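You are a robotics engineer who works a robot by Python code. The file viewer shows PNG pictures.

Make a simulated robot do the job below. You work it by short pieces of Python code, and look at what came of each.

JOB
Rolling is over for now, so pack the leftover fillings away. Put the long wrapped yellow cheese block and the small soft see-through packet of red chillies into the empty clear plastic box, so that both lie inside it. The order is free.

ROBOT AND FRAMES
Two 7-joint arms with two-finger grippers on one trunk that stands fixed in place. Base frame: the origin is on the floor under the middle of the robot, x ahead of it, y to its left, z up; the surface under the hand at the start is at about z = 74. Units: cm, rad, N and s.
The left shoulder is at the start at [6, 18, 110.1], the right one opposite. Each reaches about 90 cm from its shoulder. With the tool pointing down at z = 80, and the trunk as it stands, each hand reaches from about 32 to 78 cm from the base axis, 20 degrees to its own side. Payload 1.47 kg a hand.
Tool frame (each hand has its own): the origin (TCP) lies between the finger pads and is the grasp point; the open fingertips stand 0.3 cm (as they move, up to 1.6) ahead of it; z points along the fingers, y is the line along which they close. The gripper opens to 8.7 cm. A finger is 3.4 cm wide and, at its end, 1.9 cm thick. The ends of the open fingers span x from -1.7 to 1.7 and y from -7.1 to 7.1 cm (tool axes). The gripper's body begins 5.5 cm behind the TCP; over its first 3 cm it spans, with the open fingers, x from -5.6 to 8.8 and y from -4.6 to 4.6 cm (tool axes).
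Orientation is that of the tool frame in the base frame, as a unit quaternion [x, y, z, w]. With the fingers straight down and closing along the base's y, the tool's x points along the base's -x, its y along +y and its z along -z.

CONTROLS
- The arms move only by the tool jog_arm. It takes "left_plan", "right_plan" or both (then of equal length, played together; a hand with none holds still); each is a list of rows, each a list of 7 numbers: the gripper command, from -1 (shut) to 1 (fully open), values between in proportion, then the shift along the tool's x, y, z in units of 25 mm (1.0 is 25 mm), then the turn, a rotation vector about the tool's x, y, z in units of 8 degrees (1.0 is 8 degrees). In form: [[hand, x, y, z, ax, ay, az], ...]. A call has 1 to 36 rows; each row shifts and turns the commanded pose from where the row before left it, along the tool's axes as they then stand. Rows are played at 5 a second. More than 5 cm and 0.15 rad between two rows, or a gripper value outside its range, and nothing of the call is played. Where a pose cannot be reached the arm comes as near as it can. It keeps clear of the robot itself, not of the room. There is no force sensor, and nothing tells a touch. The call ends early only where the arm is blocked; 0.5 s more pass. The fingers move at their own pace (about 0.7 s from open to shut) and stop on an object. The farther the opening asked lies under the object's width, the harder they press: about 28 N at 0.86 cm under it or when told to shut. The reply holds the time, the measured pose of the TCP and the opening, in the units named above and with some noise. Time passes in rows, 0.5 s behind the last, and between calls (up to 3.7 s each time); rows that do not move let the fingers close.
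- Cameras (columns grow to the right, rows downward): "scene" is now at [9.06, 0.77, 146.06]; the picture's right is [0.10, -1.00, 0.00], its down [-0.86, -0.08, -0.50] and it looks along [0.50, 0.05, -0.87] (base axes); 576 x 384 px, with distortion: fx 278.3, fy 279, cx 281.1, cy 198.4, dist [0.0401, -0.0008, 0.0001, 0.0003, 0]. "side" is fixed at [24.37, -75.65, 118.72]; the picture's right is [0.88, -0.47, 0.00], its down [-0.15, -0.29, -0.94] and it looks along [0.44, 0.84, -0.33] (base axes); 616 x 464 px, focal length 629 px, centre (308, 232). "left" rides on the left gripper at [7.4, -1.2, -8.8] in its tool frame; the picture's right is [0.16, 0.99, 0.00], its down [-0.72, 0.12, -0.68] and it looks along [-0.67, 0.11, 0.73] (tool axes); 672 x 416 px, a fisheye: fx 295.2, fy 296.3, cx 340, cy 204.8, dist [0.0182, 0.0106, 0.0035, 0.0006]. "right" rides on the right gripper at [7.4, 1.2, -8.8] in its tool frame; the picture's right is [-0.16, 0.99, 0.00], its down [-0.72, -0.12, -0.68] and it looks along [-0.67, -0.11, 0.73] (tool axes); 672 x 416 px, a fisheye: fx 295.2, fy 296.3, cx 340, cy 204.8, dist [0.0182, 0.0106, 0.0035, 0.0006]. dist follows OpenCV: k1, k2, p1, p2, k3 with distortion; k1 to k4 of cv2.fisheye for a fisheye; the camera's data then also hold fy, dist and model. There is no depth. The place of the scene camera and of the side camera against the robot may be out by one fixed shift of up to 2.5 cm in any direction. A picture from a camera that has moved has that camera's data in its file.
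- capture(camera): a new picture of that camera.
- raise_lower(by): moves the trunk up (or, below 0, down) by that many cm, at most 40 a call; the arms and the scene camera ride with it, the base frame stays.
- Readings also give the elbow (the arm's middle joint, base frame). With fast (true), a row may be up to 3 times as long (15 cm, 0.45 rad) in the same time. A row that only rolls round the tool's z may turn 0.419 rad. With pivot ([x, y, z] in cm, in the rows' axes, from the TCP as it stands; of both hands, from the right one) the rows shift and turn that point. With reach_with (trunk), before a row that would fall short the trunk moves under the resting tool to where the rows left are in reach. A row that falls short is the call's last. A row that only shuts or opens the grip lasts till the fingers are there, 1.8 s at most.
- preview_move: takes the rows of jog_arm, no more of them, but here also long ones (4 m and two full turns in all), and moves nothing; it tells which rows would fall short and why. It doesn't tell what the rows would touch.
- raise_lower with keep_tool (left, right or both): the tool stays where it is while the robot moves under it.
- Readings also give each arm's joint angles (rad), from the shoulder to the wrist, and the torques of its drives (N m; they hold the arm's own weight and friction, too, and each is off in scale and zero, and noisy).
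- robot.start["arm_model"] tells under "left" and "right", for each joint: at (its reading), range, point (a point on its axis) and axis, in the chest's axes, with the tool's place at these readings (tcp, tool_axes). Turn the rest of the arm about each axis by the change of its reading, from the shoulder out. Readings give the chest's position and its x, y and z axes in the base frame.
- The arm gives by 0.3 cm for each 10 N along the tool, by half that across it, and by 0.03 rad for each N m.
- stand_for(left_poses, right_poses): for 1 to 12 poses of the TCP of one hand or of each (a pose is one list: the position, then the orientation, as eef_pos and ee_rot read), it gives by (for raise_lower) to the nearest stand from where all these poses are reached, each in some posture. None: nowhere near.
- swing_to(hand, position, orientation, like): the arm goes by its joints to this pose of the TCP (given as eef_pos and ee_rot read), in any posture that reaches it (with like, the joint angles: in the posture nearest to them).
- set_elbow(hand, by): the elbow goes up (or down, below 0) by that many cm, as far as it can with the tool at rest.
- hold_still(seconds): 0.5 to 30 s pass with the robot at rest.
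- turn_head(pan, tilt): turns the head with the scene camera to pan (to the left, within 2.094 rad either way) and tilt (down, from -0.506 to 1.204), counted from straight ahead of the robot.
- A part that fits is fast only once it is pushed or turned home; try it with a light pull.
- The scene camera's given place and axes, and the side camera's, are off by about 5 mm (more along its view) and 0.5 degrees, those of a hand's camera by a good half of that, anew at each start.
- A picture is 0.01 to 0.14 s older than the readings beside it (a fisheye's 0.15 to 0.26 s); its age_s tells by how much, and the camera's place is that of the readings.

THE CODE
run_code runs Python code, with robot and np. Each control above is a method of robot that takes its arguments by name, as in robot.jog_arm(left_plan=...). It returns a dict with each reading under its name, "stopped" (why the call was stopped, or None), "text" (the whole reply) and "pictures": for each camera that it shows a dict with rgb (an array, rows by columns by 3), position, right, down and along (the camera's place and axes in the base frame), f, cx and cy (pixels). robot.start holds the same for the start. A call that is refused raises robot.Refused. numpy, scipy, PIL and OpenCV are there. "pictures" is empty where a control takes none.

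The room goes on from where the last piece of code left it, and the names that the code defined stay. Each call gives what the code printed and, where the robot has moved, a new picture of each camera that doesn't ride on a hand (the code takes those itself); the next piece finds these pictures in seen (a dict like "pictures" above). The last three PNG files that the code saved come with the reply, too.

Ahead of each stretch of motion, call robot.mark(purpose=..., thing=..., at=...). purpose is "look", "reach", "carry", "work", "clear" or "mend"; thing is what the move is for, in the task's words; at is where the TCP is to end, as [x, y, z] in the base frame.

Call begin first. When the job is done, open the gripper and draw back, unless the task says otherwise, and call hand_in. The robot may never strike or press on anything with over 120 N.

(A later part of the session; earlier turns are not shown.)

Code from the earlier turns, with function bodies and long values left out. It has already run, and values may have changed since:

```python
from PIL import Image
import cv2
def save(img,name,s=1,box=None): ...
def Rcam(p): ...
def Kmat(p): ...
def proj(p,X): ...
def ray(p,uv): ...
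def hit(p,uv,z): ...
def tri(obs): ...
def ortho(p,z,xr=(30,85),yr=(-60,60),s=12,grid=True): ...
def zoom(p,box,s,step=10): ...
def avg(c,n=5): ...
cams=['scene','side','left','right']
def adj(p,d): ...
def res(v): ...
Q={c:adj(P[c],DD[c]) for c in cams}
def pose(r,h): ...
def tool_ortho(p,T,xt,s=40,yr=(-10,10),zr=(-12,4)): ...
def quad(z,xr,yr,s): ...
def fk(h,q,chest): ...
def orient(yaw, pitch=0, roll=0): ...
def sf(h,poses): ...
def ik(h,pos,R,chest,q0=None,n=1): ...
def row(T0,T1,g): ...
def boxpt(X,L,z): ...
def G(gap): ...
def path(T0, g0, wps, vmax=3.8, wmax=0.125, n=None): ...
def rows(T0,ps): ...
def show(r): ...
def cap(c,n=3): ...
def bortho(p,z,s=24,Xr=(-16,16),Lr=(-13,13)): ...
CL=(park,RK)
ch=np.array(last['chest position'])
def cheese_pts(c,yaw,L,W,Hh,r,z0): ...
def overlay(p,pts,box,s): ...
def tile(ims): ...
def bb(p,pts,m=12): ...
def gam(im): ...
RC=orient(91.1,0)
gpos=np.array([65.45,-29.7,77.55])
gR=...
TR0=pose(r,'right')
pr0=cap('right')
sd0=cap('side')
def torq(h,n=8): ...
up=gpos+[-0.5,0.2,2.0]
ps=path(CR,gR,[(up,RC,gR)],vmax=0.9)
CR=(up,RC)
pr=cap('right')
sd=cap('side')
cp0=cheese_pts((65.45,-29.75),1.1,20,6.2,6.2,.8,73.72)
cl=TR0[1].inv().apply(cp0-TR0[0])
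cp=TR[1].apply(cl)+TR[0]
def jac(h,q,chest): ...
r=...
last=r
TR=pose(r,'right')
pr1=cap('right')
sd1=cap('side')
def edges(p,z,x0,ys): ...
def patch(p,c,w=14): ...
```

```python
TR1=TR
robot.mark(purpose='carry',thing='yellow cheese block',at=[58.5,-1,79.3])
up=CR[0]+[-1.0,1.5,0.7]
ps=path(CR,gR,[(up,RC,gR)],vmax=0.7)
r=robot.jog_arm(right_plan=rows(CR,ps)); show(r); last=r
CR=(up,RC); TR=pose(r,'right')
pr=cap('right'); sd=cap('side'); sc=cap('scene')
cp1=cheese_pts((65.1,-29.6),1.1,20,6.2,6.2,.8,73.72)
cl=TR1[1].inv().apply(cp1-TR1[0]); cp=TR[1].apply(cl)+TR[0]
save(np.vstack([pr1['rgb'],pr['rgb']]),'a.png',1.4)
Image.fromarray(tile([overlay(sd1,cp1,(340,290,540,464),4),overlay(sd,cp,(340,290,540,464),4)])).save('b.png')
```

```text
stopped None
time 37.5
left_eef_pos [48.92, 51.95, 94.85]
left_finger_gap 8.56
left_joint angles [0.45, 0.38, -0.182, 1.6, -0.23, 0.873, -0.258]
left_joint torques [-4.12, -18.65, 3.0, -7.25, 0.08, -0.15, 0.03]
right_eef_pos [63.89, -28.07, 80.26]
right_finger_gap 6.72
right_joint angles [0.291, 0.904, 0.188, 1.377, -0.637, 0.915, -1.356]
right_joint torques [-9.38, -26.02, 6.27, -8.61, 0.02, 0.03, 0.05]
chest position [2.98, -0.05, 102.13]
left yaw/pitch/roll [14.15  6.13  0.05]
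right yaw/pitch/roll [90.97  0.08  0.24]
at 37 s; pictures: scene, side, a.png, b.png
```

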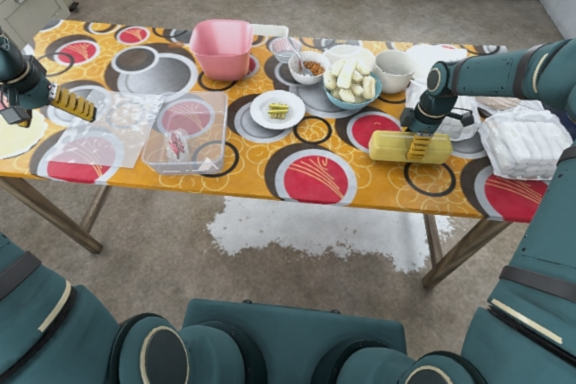

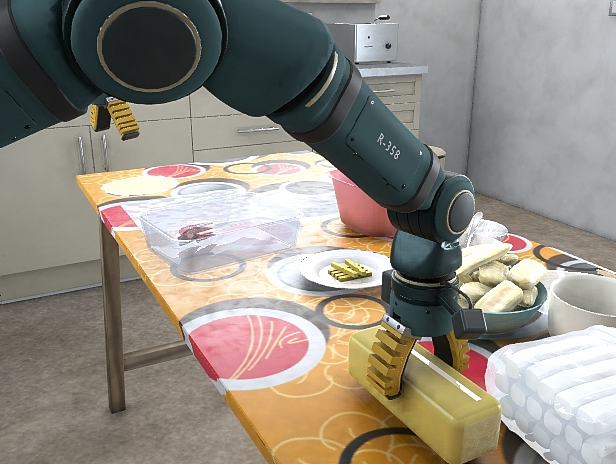

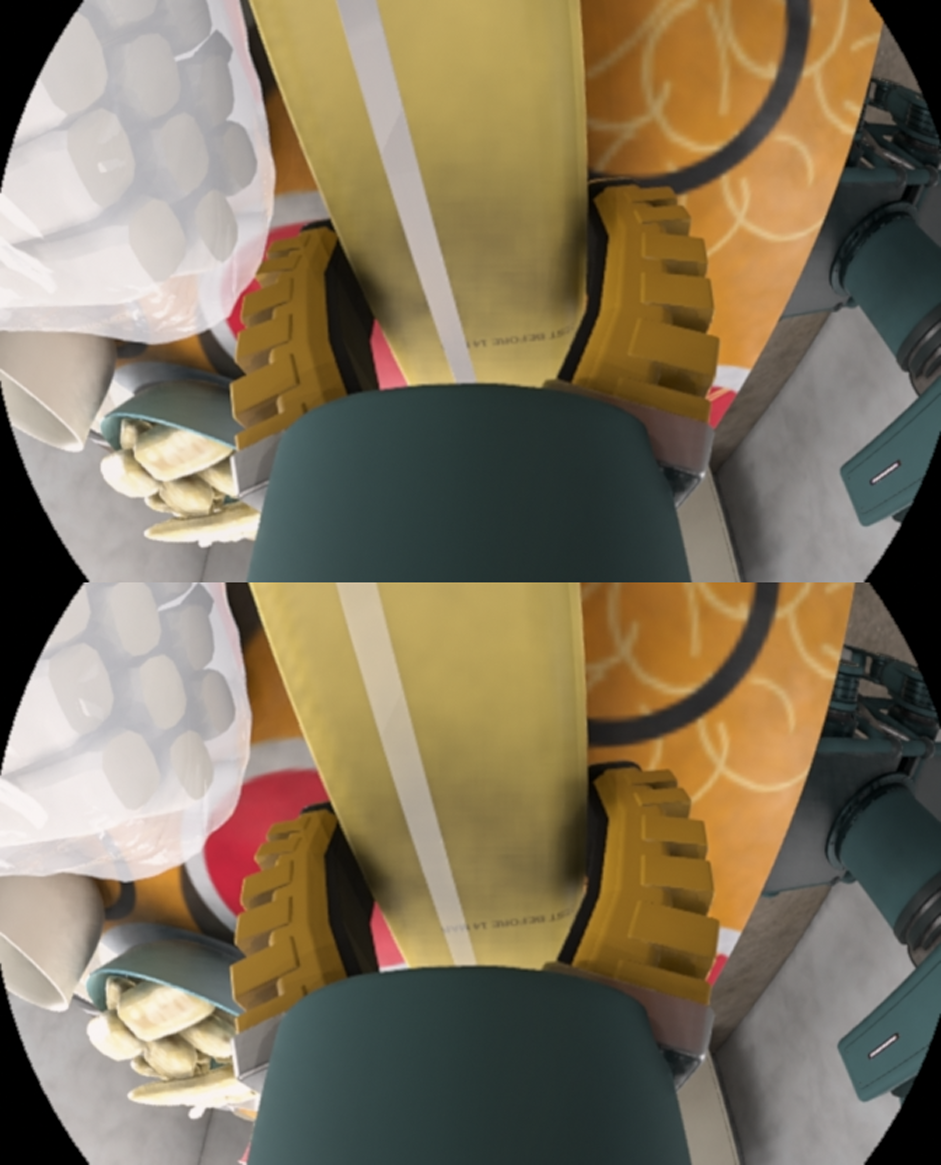

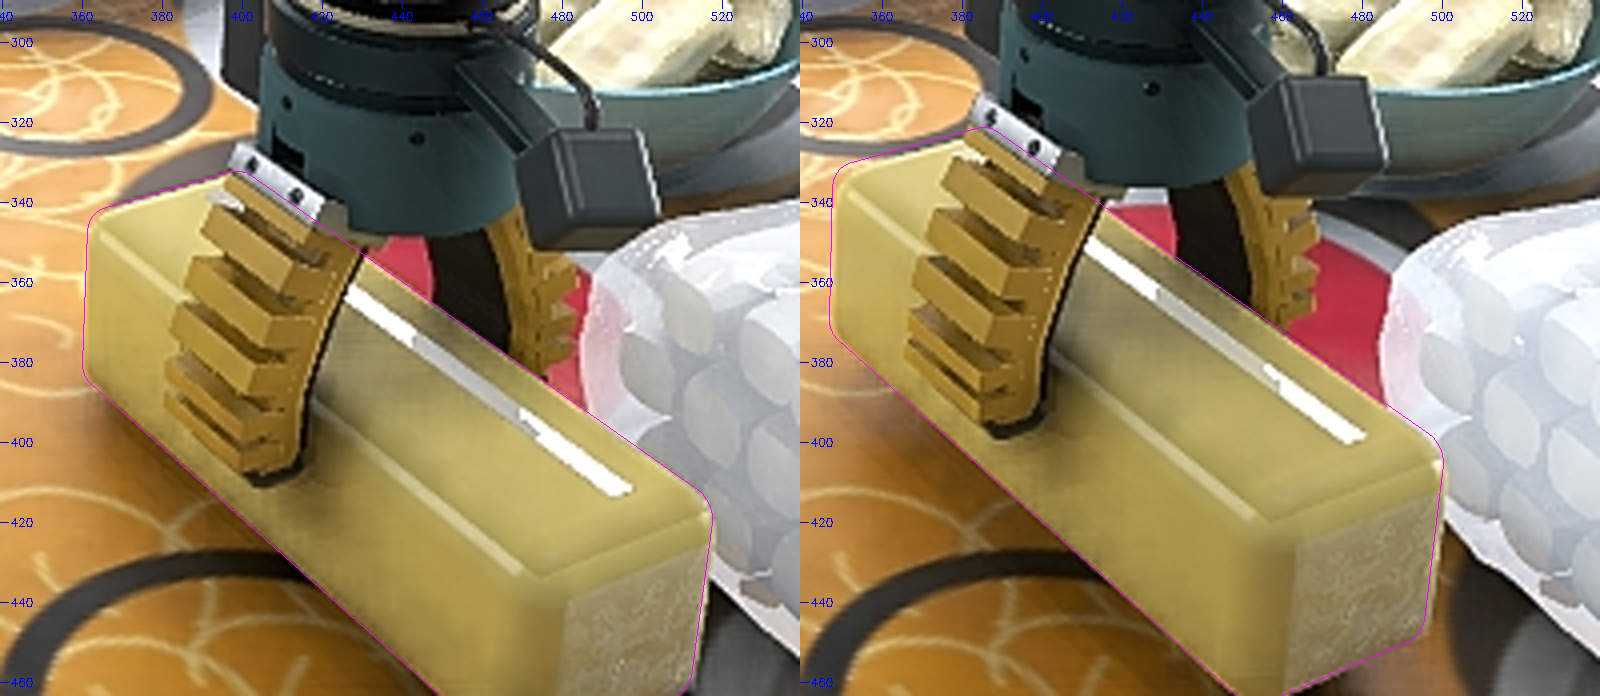

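```python
mid=np.array([58.5,2.0,79.1]); RM=orient(15,0)
robot.mark(purpose='carry',thing='yellow cheese block',at=list(mid))
ov=mid+[0,0,0.8]
ps=path(CR,gR,[((60.3,-14,80.4),orient(55,0),gR),(ov,RM,gR)],vmax=2.0,wmax=0.085)
print(len(ps),robot.preview_move(right_plan=rows(CR,ps))['text'])
r=robot.jog_arm(right_plan=rows(CR,ps)); show(r); last=r
CR=(ov,RM); TR=pose(r,'right')
pr2=cap('right'); sd=cap('side'); sc=cap('scene')
cp=TR[1].apply(cl)+TR[0]
save(np.vstack([pr['rgb'],pr2['rgb']]),'a.png',1.4)
Image.fromarray(tile([overlay(sd,cp,bb(sd,cp,30),4),overlay(sc,cp,bb(sc,cp,20),5)])).save('b.png')
```

```text
19 every row is in reach
stopped None
time 41.6
left_eef_pos [48.93, 51.97, 94.83]
left_finger_gap 8.56
left_joint angles [0.45, 0.38, -0.182, 1.6, -0.23, 0.873, -0.258]
left_joint torques [-4.22, -18.41, 2.39, -7.14, 0.17, -0.12, -0.1]
right_eef_pos [58.49, 2.01, 79.78]
right_finger_gap 6.72
right_joint angles [-0.394, 1.03, -0.103, 1.503, -0.349, 0.766, 0.342]
right_joint torques [-9.18, -25.19, 3.74, -9.51, 0.06, 0.06, 0.06]
chest position [2.99, -0.03, 102.11]
left yaw/pitch/roll [14.15  6.13  0.05]
right yaw/pitch/roll [15.17 -0.21  0.14]
at 42 s; pictures: scene, side, a.png, b.png
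```

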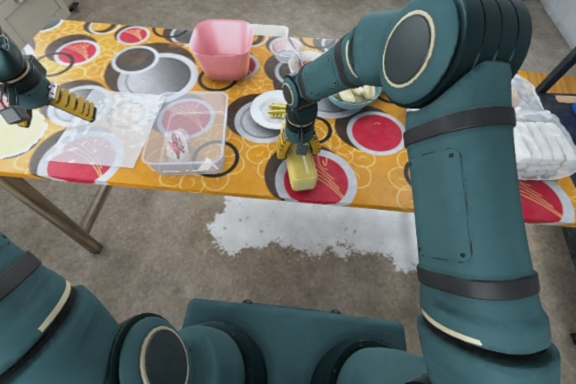

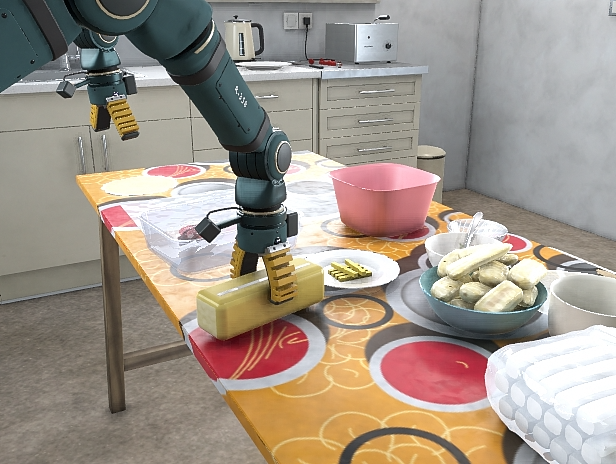

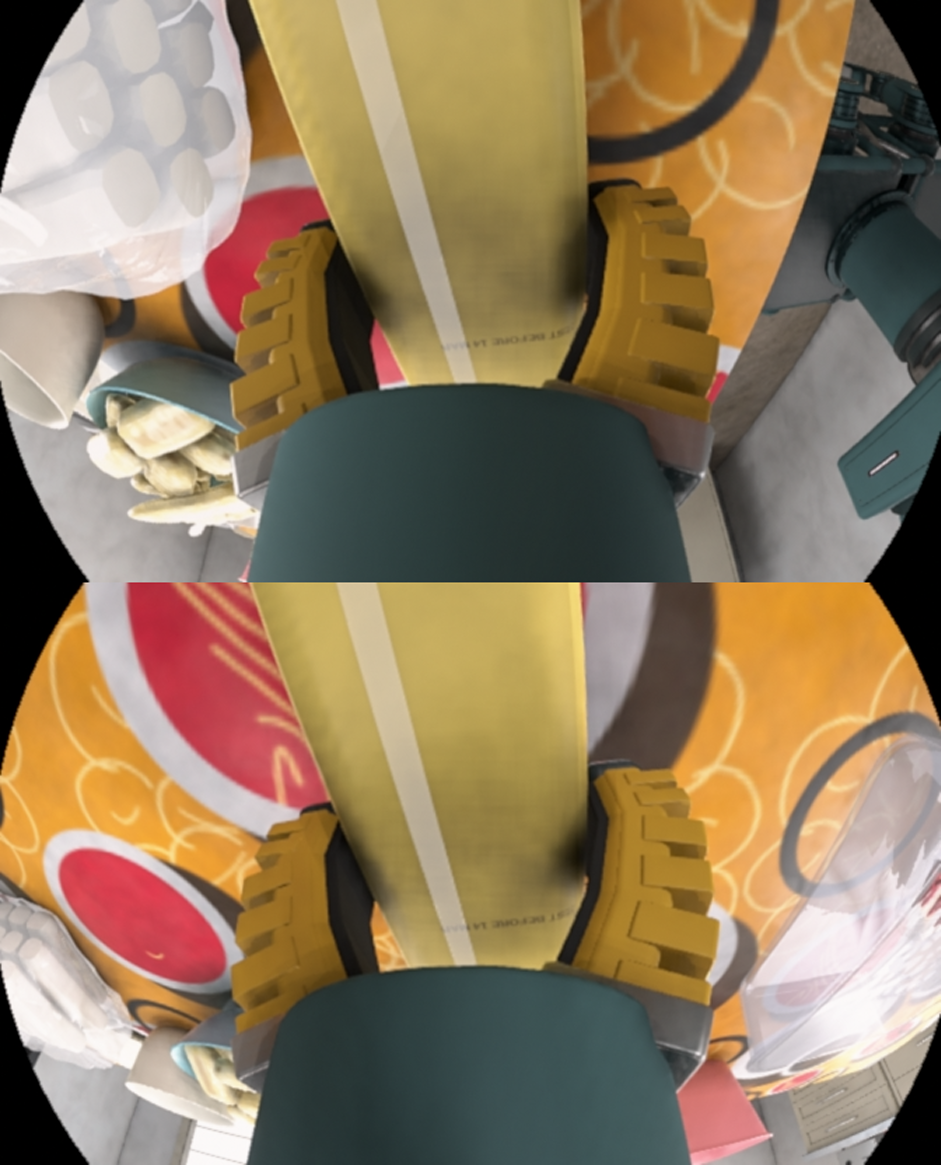

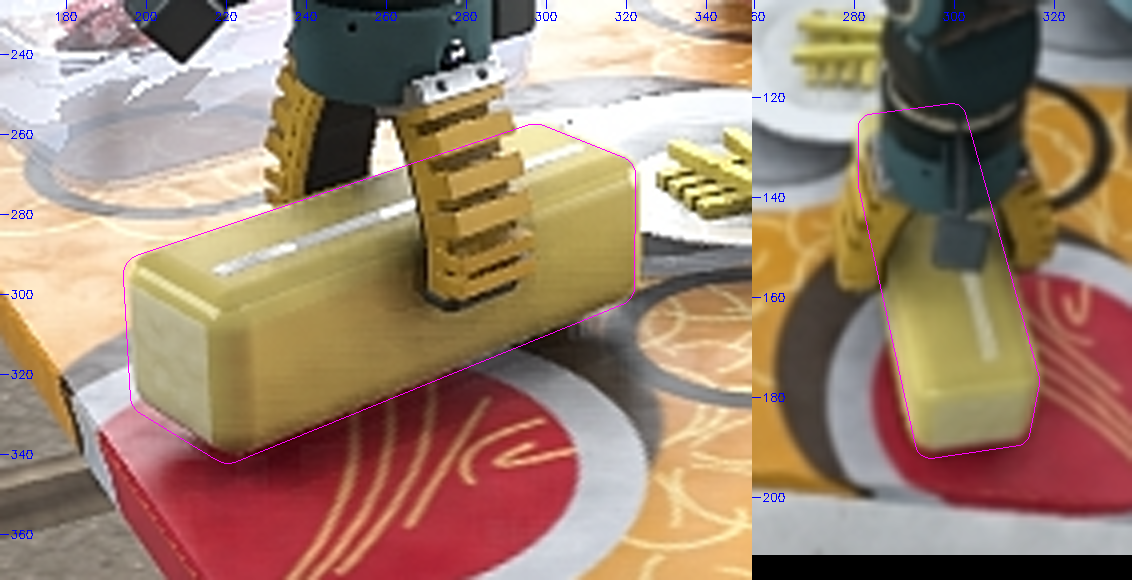

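```python
robot.mark(purpose='carry',thing='yellow cheese block',at=list(mid))
ps=path(CR,gR,[(mid,RM,gR)],vmax=0.6,n=3)
r=robot.jog_arm(right_plan=rows(CR,ps)); print(r['right_eef_pos'],r['right_joint torques'])
CR=(mid,RM)
parkR=np.array([52.,-24.,93.]); RKR=orient(0,0)
robot.mark(purpose='clear',thing='yellow cheese block',at=list(parkR))
gR=1.0
r=robot.jog_arm(right_plan=[[gR,0,0,0,0,0,0]]); print(r['right_eef_pos'],r['right_finger_gap'])
pr3=cap('right',1)
if r['right_finger_gap']>7.8:
    ps=path(CR,gR,[(mid+[-0.3,-0.5,5],RM,gR),((55,-10,90.5),orient(8,0),gR),(parkR,RKR,gR)],vmax=3.8)
    r=robot.jog_arm(right_plan=rows(CR,ps)); CR=(parkR,RKR)
show(r); last=r
Q3={c:cap(c) for c in cams}
cp=cheese_pts((58.55,2.0),105.2,19.8,6.2,6.2,.8,73.72)
Image.fromarray(tile([overlay(Q3[c],cp,bb(Q3[c],cp,15),s) for c,s in (('side',4),('scene',6))])).save('a.png')
Image.fromarray(tile([overlay(Q3[c],cp,bb(Q3[c],cp,15),s) for c,s in (('left',4),('right',4))])).save('b.png')
```

```text
[58.68, 2.0, 79.17] [-9.03, -25.12, 3.56, -9.06, 0.07, 0.12, 0.05]
[58.47, 2.09, 79.29] 8.68
stopped None
time 46.0
left_eef_pos [48.89, 51.96, 94.86]
left_finger_gap 8.56
left_joint angles [0.45, 0.38, -0.182, 1.6, -0.23, 0.873, -0.258]
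left_joint torques [-4.02, -18.33, 3.07, -6.6, 0.03, -0.15, 0.13]
right_eef_pos [52.09, -23.88, 93.07]
right_finger_gap 8.68
right_joint angles [-0.145, 0.445, -0.239, 1.876, -0.34, 0.836, 0.159]
right_joint torques [-5.47, -14.37, 2.52, -7.52, -0.06, 0.08, 0.06]
chest position [2.94, -0.03, 102.12]
left yaw/pitch/roll [14.15  6.24  0.03]
right yaw/pitch/roll [ 0.11 -0.   -0.23]
at 46 s; pictures: scene, side, a.png, b.png
```

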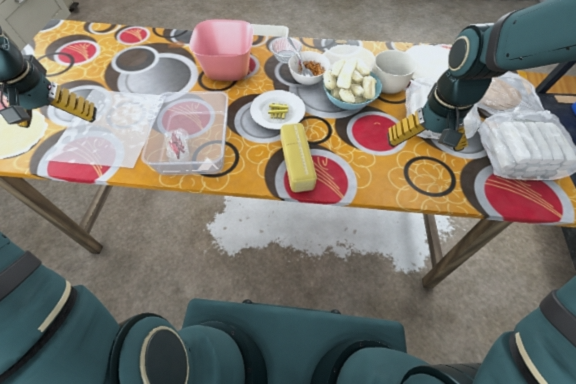

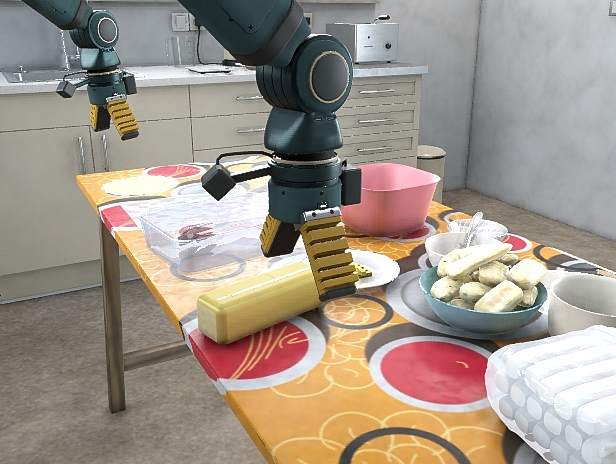

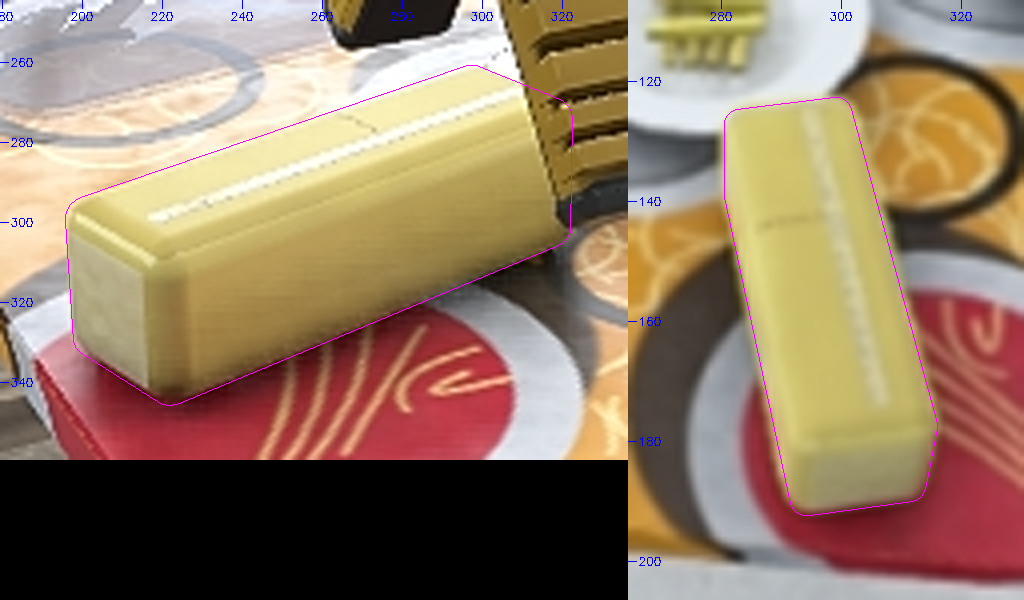

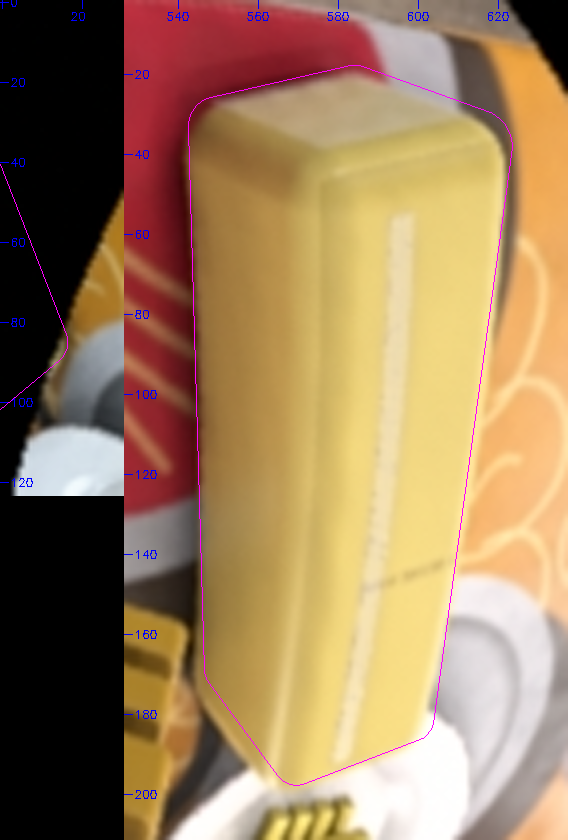

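```python
gposL=np.array([58.65,2.05,78.55]); RG=orient(15.2,0); gL=G(7.5)
robot.mark(purpose='reach',thing='yellow cheese block',at=list(gposL))
ov=np.array([58.65,2.05,83.0])
ps=path(CL,gL,[((57,12,88.5),orient(15,1),gL),(ov,RG,gL)],vmax=4.0)
print(len(ps),robot.preview_move(left_plan=rows(CL,ps+[(gposL,RG,gL)]))['text'])
r=robot.jog_arm(left_plan=rows(CL,ps)); show(r); last=r
CL=(ov,RG); TL=pose(r,'left')
pl=cap('left')
def plane_tool(p,T,zt,s=32,xr=(-13,8),yr=(-8,8)):
    xs=np.arange(xr[0],xr[1],1/s); ys=np.arange(yr[1],yr[0],-1/s); Y,X=np.meshgrid(ys,xs)
    W=T[1].apply(np.stack([X,Y,np.full_like(X,zt)],-1).reshape(-1,3)).reshape(*X.shape,3)+T[0]
    uv=proj(p,W).astype(np.float32); im=cv2.remap(np.ascontiguousarray(p['rgb']),uv[...,0],uv[...,1],cv2.INTER_CUBIC); o=im.copy()
    for x in range(xr[0],xr[1]): k=int((x-xr[0])*s); cv2.line(o,(0,k),(im.shape[1],k),(0,0,255),1); cv2.putText(im,str(x),(2,k-2),0,.45,(0,0,255),1)
    for y in range(yr[0],yr[1]): k=int((yr[1]-y)*s); cv2.line(o,(k,0),(k,im.shape[0]),(0,0,255),1); cv2.putText(im,str(y),(k+2,12),0,.45,(0,0,255),1)
    return cv2.addWeighted(im,.75,o,.25,0)
Image.fromarray(tile([tool_ortho(pl,TL,1.7),plane_tool(pl,TL,TL[0][2]-79.7),plane_tool(pr2,(np.array([58.49,2.01,79.78]),orient(15.17)),-0.6)])).save('b.png')
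Image.fromarray(overlay(pl,cp,(0,0,672,416),2)).save('a.png')
```

```text
17 every row is in reach
stopped None
time 49.9
left_eef_pos [58.69, 1.91, 82.98]
left_finger_gap 7.58
left_joint angles [-0.342, 0.925, -0.093, 1.564, -0.375, 0.791, 0.827]
left_joint torques [-6.32, -21.53, 2.85, -5.85, -0.01, -0.09, 0.04]
right_eef_pos [52.1, -23.85, 93.09]
right_finger_gap 8.68
right_joint angles [-0.145, 0.445, -0.239, 1.874, -0.34, 0.836, 0.161]
right_joint torques [-5.46, -14.04, 2.37, -7.19, 0.03, 0.02, 0.11]
chest position [3.06, -0.02, 101.95]
left yaw/pitch/roll [15.06  0.13  0.1 ]
right yaw/pitch/roll [ 0.11 -0.   -0.23]
at 50 s; pictures: scene, side, b.png, a.png
```

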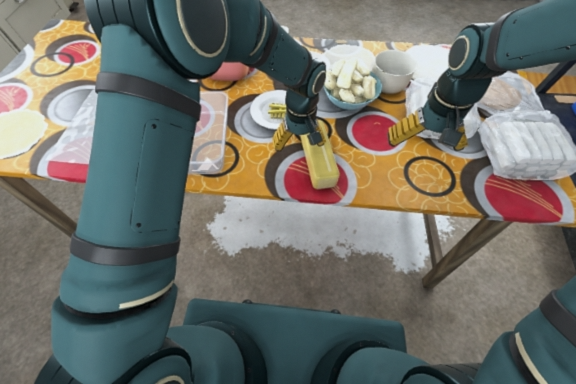

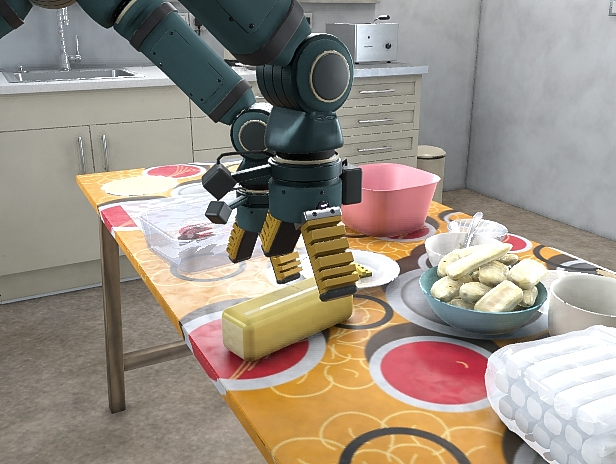

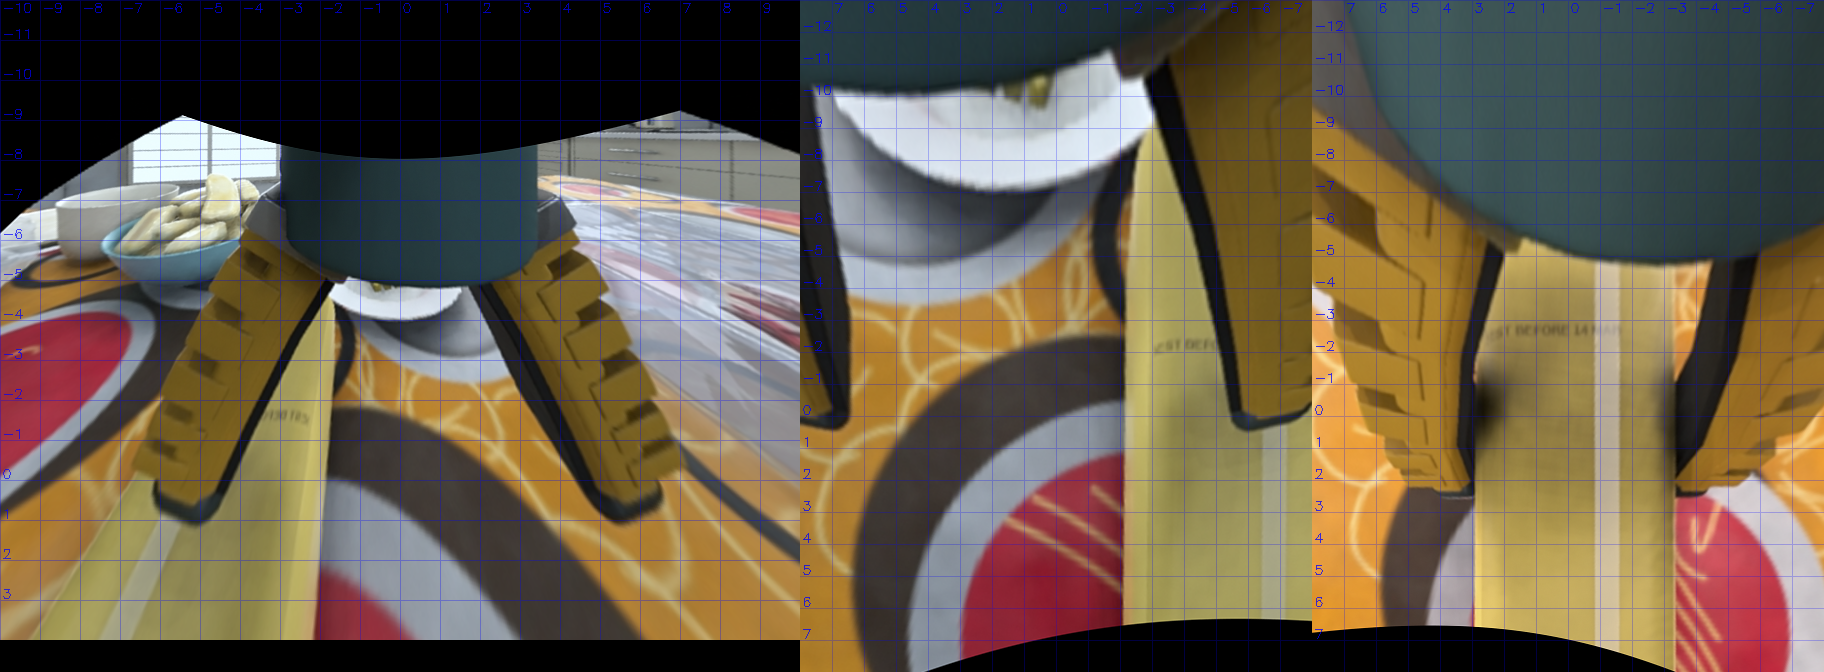

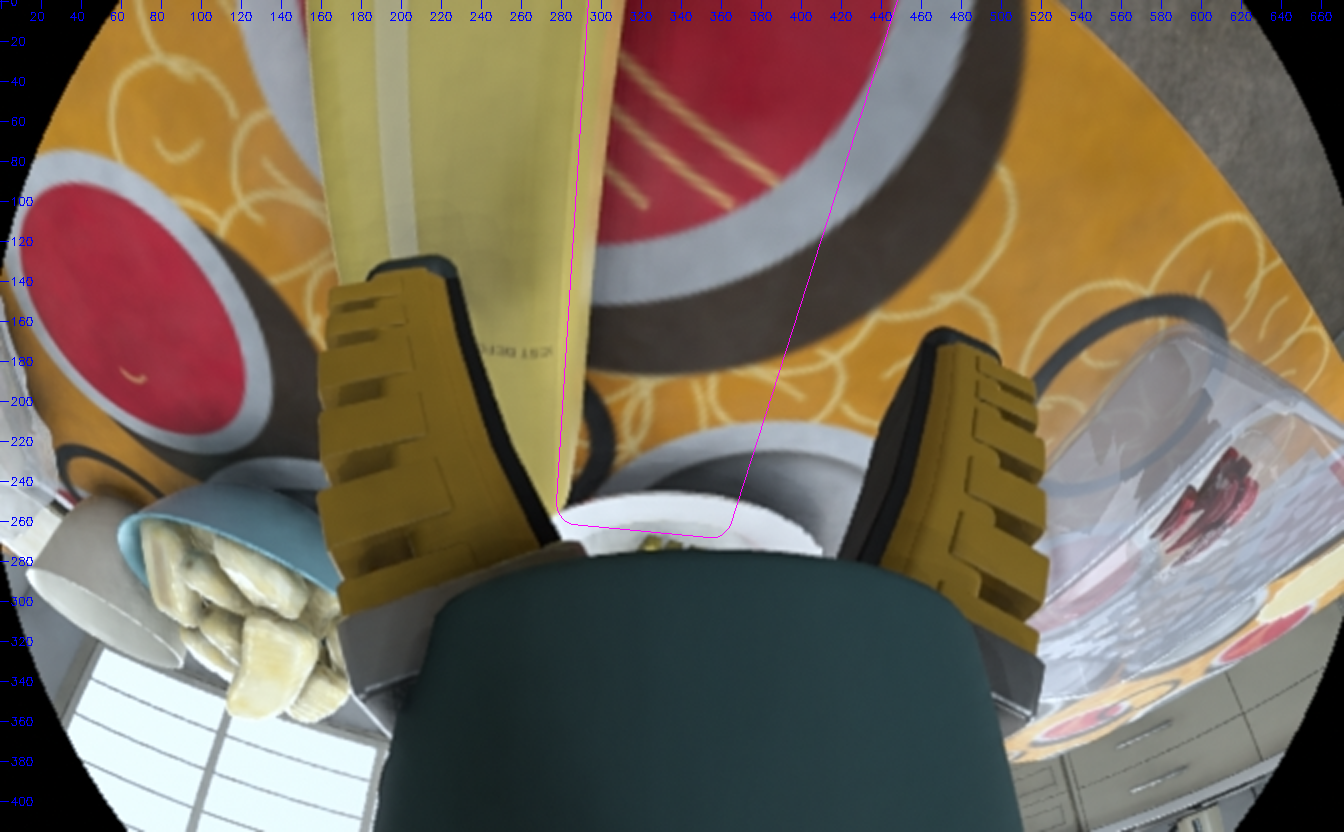

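```python
print(last['text'])
print(np.array([p for p,R,g in ps]))
Q4={c:cap(c) for c in cams}
cp=cheese_pts((59.75,-3.55),105.0,19.8,6.2,6.2,.8,73.72)
Image.fromarray(tile([overlay(Q4[c],cp,bb(Q4[c],cp,15),s) for c,s in (('side',4),('scene',6),('right',3))])).save('a.png')
Image.fromarray(tile([plane_tool(Q4['left'],TL,TL[0][2]-79.9,yr=(-11,5)),plane_tool(Q4['right'],TL,TL[0][2]-79.9,yr=(-11,5),xr=(-12,12)),plane_tool(Q3['right'],TL,TL[0][2]-79.9,yr=(-8,8),xr=(-12,12))])).save('b.png')
d=lambda a,b:(np.abs(a.astype(int)-b.astype(int))*3).clip(0,255).astype(np.uint8)
save(np.hstack([d(Q4['side']['rgb'],Q3['side']['rgb']),d(Q4['side']['rgb'],Q['side']['rgb'])]),'c.png',1.3)
```

```text
time: 49.9
left_eef_pos: [58.69, 1.91, 82.98]
left_ee_rot: [-0.131, 0.991, 0.001, 0.001]
left_finger_gap: 7.58
left_joint angles: [-0.342, 0.925, -0.093, 1.564, -0.375, 0.791, 0.827]
left_joint torques: [-6.32, -21.53, 2.85, -5.85, -0.01, -0.09, 0.04]
left_elbow: [35.58, 14.75, 123.43]
right_eef_pos: [52.1, -23.85, 93.09]
right_ee_rot: [-0.001, 1.0, -0.002, 0.0]
right_finger_gap: 8.68
right_joint angles: [-0.145, 0.445, -0.239, 1.874, -0.34, 0.836, 0.161]
right_joint torques: [-5.46, -14.04, 2.37, -7.19, 0.03, 0.02, 0.11]
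right_elbow: [24.87, -27.13, 132.06]
left joints allow a turn about the tool's z of: [4.363, -3.142]
trunk travel left (down, up): [-2.0, 21.0]
chest position: [3.06, -0.02, 101.95]
chest axes: [[1.0, 0.0, 0.0001], [0.0, 1.0, 0.0001], [-0.0001, -0.0001, 1.0]]
head pan, tilt: [0.096, 1.045]
[[49.21 51.07 95.  ]
 [49.7  48.8  94.95]
 [50.48 45.21 94.79]
 [51.25 41.62 94.51]
 [52.   38.03 94.12]
 [52.73 34.46 93.63]
 [53.45 30.9  93.04]
 [54.14 27.35 92.35]
 [54.83 23.81 91.59]
 [55.49 20.29 90.74]
 [56.14 16.78 89.83]
 [56.77 13.28 88.87]
 [57.38  9.85 87.7 ]
 [57.91  6.64 85.98]
 [58.33  4.08 84.34]
 [58.57  2.56 83.33]
 [58.65  2.05 83.  ]]
at 50 s; pictures: a.png, b.png, c.png
```

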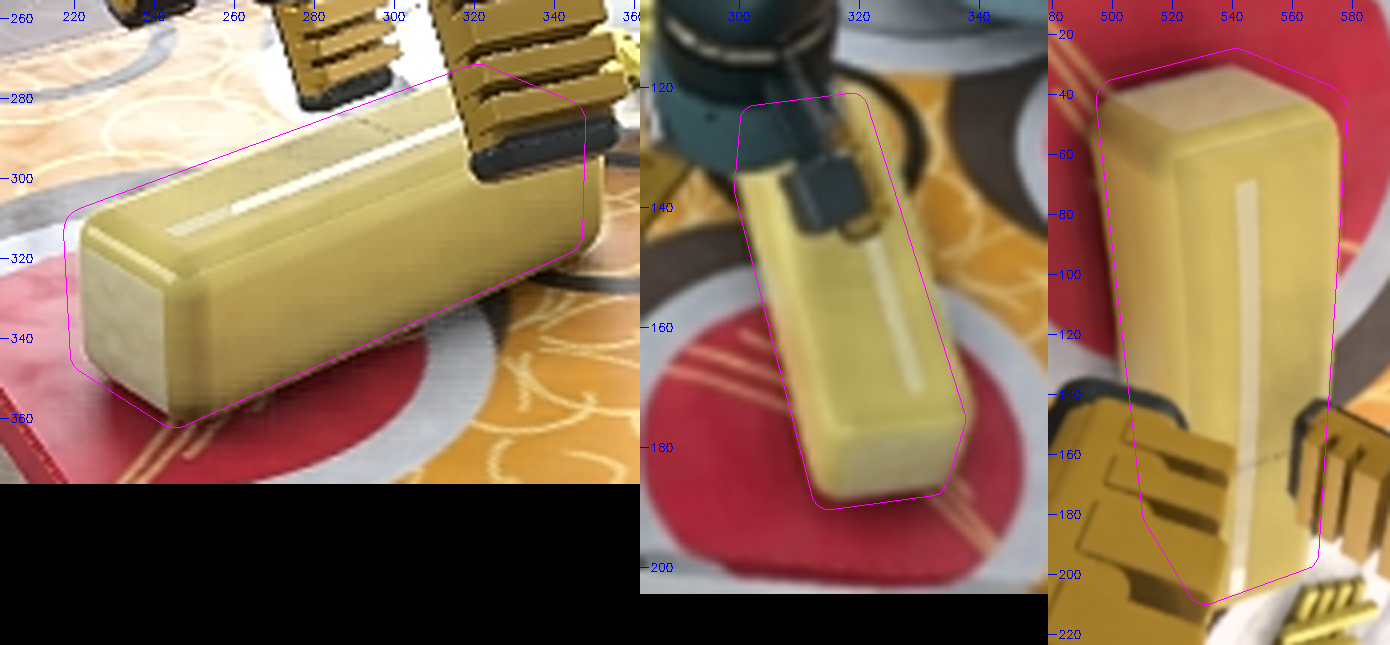

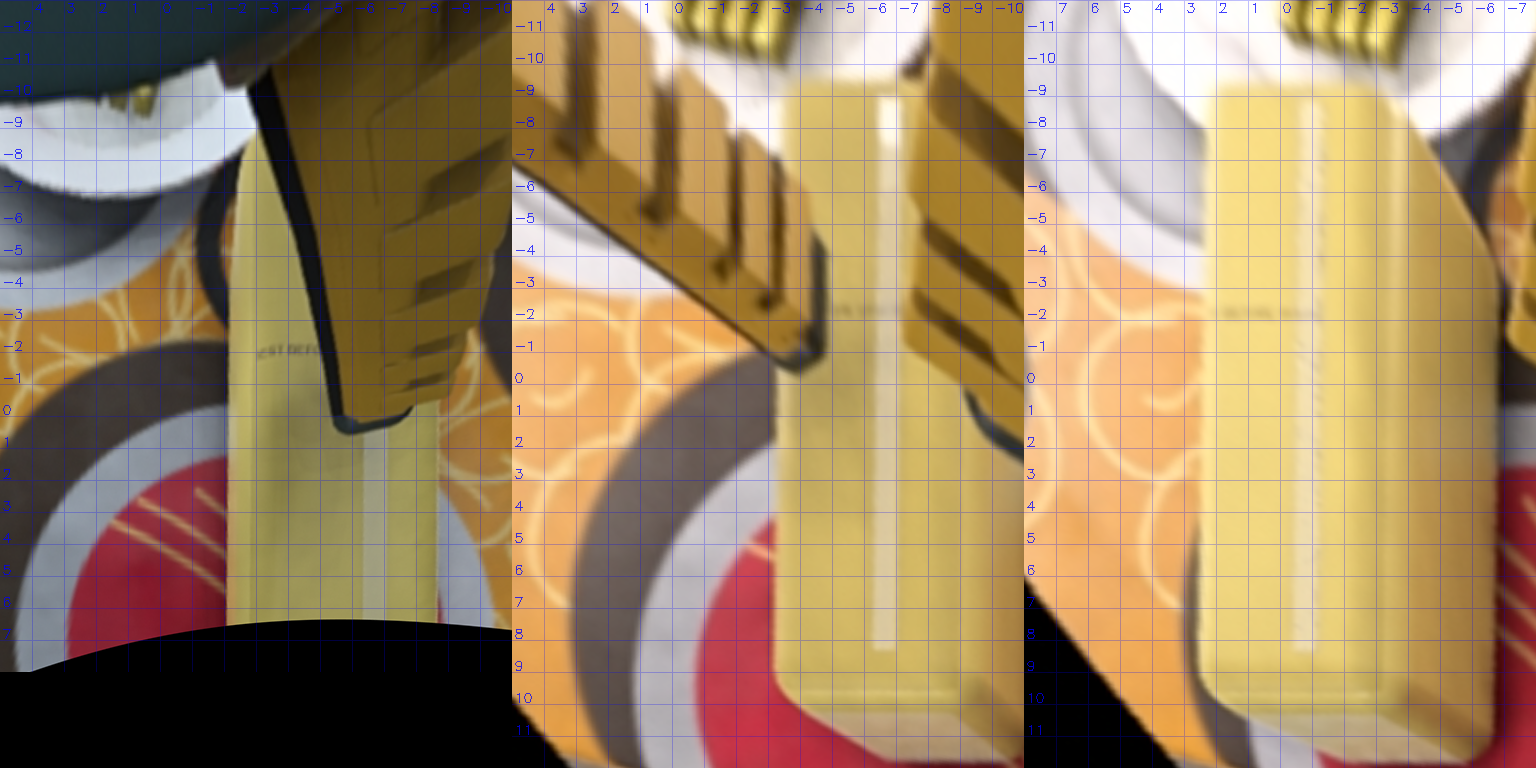

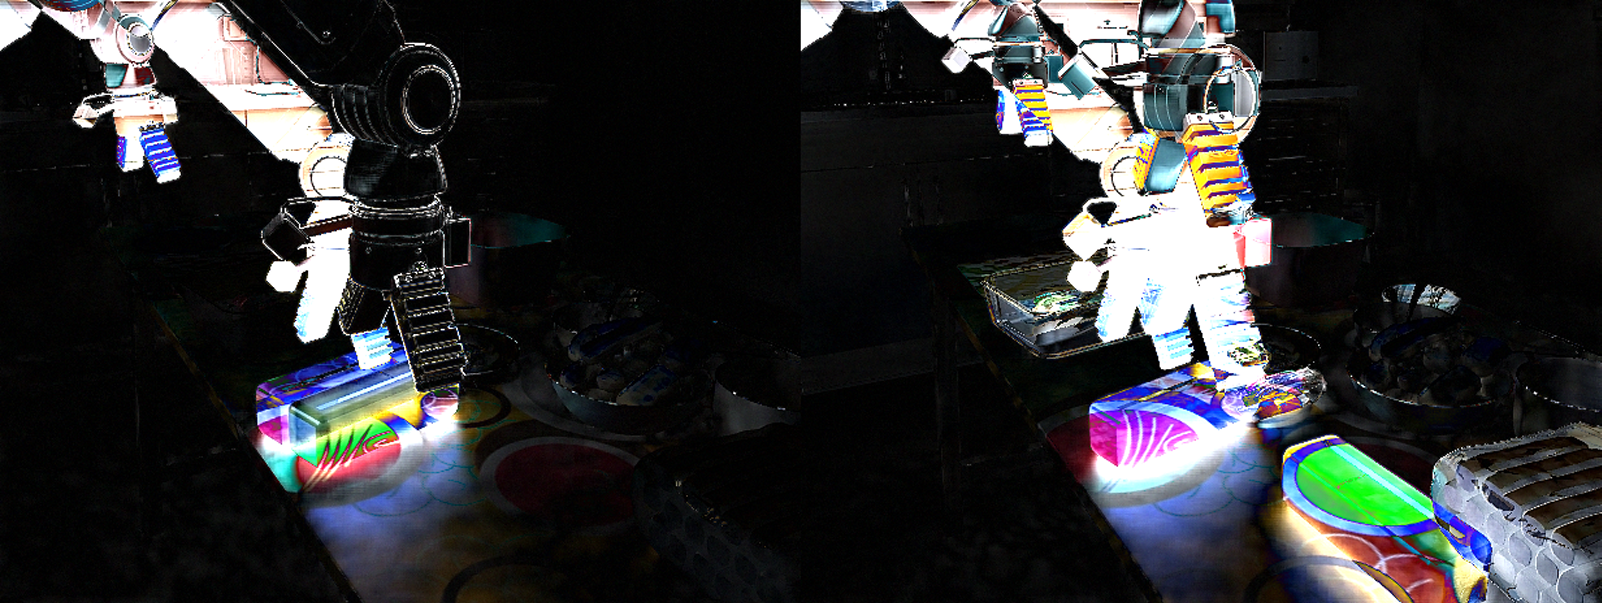

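```python
gposL=np.array([59.95,-3.7,78.55]); RG=orient(15.2,0)
robot.mark(purpose='mend',thing='yellow cheese block',at=list(gposL))
ov=np.array([59.95,-3.7,82.2])
ps=path(CL,gL,[((59.5,-1.7,82.9),RG,gL),(ov,RG,gL)],vmax=2.5)
r=robot.jog_arm(left_plan=rows(CL,ps)); show(r); last=r
CL=(ov,RG); TL=pose(r,'left')
pl=cap('left'); prr=cap('right')
Image.fromarray(tile([tool_ortho(pl,TL,1.7),plane_tool(pl,TL,TL[0][2]-79.7),plane_tool(prr,TL,TL[0][2]-79.9,xr=(-12,12))])).save('b.png')
```

```text
stopped None
time 51.5
left_eef_pos [59.91, -3.88, 82.12]
left_finger_gap 7.58
left_joint angles [-0.408, 1.038, -0.079, 1.414, -0.349, 0.85, 0.878]
left_joint torques [-6.94, -22.69, 3.37, -6.03, 0.1, -0.08, 0.1]
right_eef_pos [52.11, -23.84, 93.08]
right_finger_gap 8.68
right_joint angles [-0.145, 0.445, -0.239, 1.874, -0.34, 0.836, 0.161]
right_joint torques [-5.36, -14.1, 2.64, -7.45, -0.01, 0.0, 0.07]
chest position [3.07, -0.01, 101.95]
left yaw/pitch/roll [15.06  0.13  0.1 ]
right yaw/pitch/roll [ 0.11 -0.   -0.23]
at 52 s; pictures: scene, side, b.png
```

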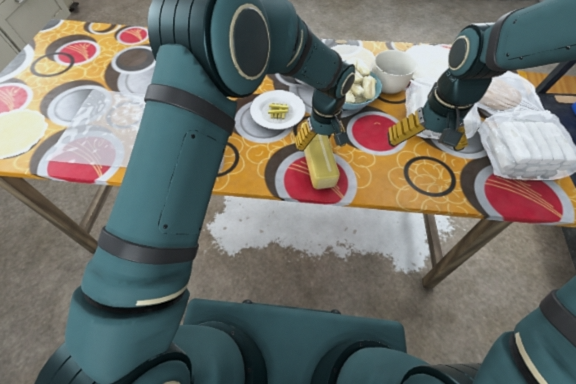

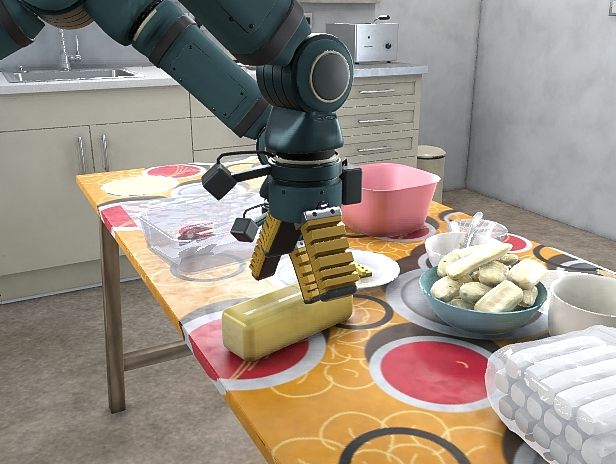

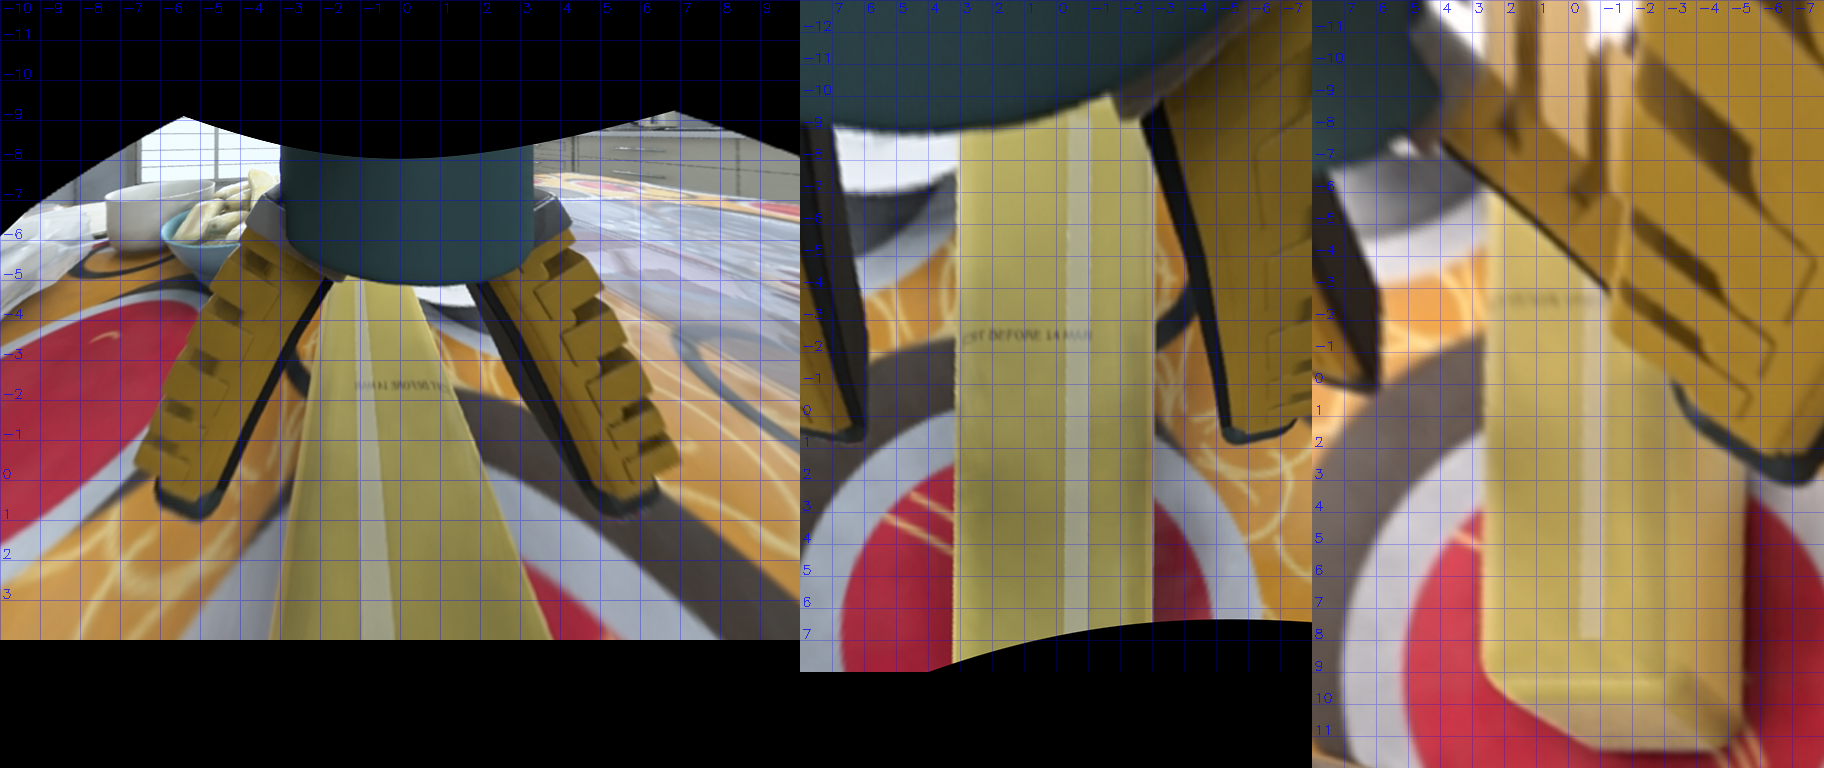

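```python
gposL=np.array([59.95,-3.72,78.6])
robot.mark(purpose='reach',thing='yellow cheese block',at=list(gposL))
ps=path(CL,gL,[(gposL,RG,gL)],vmax=1.8,n=4)
r=robot.jog_arm(left_plan=rows(CL,ps)); print(r['stopped'],r['left_eef_pos'],r['left_finger_gap'],r['left_joint torques'])
CL=(gposL,RG)
gL=-1.0
r=robot.jog_arm(left_plan=[[gL,0,0,0,0,0,0]]); print(r['stopped'],r['left_eef_pos'],r['left_finger_gap'],r['left_joint torques'])
TL0=pose(r,'left'); pl0=cap('left'); sd0=cap('side'); sc0=cap('scene')
if 6.0<r['left_finger_gap']<7.6:
    robot.mark(purpose='carry',thing='yellow cheese block',at=list(boxpt(0,-2.9,79.3)))
    up=gposL+[0,0.2,2.0]
    ps=path(CL,gL,[(up,RG,gL)],vmax=0.6)
    r=robot.jog_arm(left_plan=rows(CL,ps)); CL=(up,RG)
show(r); last=r; TL=pose(r,'left')
pl=cap('left'); sd=cap('side')
cp0=cheese_pts((60.1,-3.75),105.1,19.6,6.2,6.2,.8,73.72)
clL=TL0[1].inv().apply(cp0-TL0[0]); cp=TL[1].apply(clL)+TL[0]
save(np.vstack([pl0['rgb'],pl['rgb']]),'a.png',1.4)
Image.fromarray(tile([overlay(sd0,cp0,(200,230,380,380),4),overlay(sd,cp,(200,230,380,380),4)])).save('b.png')
Image.fromarray(tile([gam(tool_ortho(pl0,TL0,1.7,s=55,yr=(-7,7),zr=(-8,2))),gam(tool_ortho(pl,TL,1.7,s=55,yr=(-7,7),zr=(-8,2)))])).save('c.png')
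```

```text
None [59.96, -3.72, 78.37] 7.58 [-7.17, -23.18, 3.41, -5.89, 0.04, -0.11, -0.07]
None [59.94, -3.69, 78.33] 7.19 [-8.43, -26.02, 2.44, -6.79, 0.04, -0.04, -0.02]
stopped None
time 57.1
left_eef_pos [59.89, -3.63, 80.41]
left_finger_gap 6.51
left_joint angles [-0.387, 1.063, -0.063, 1.412, -0.374, 0.831, 0.894]
left_joint torques [-9.53, -27.5, 4.08, -8.0, -0.1, -0.14, 0.09]
right_eef_pos [52.08, -24.07, 92.91]
right_finger_gap 8.68
right_joint angles [-0.145, 0.445, -0.239, 1.874, -0.34, 0.838, 0.161]
right_joint torques [-5.54, -14.26, 2.93, -7.37, -0.02, 0.05, 0.13]
chest position [3.0, -0.06, 102.04]
left yaw/pitch/roll [15.17 -0.1   0.13]
right yaw/pitch/roll [ 0.11 -0.   -0.23]
at 57 s; pictures: scene, side, a.png, b.png, c.png
```

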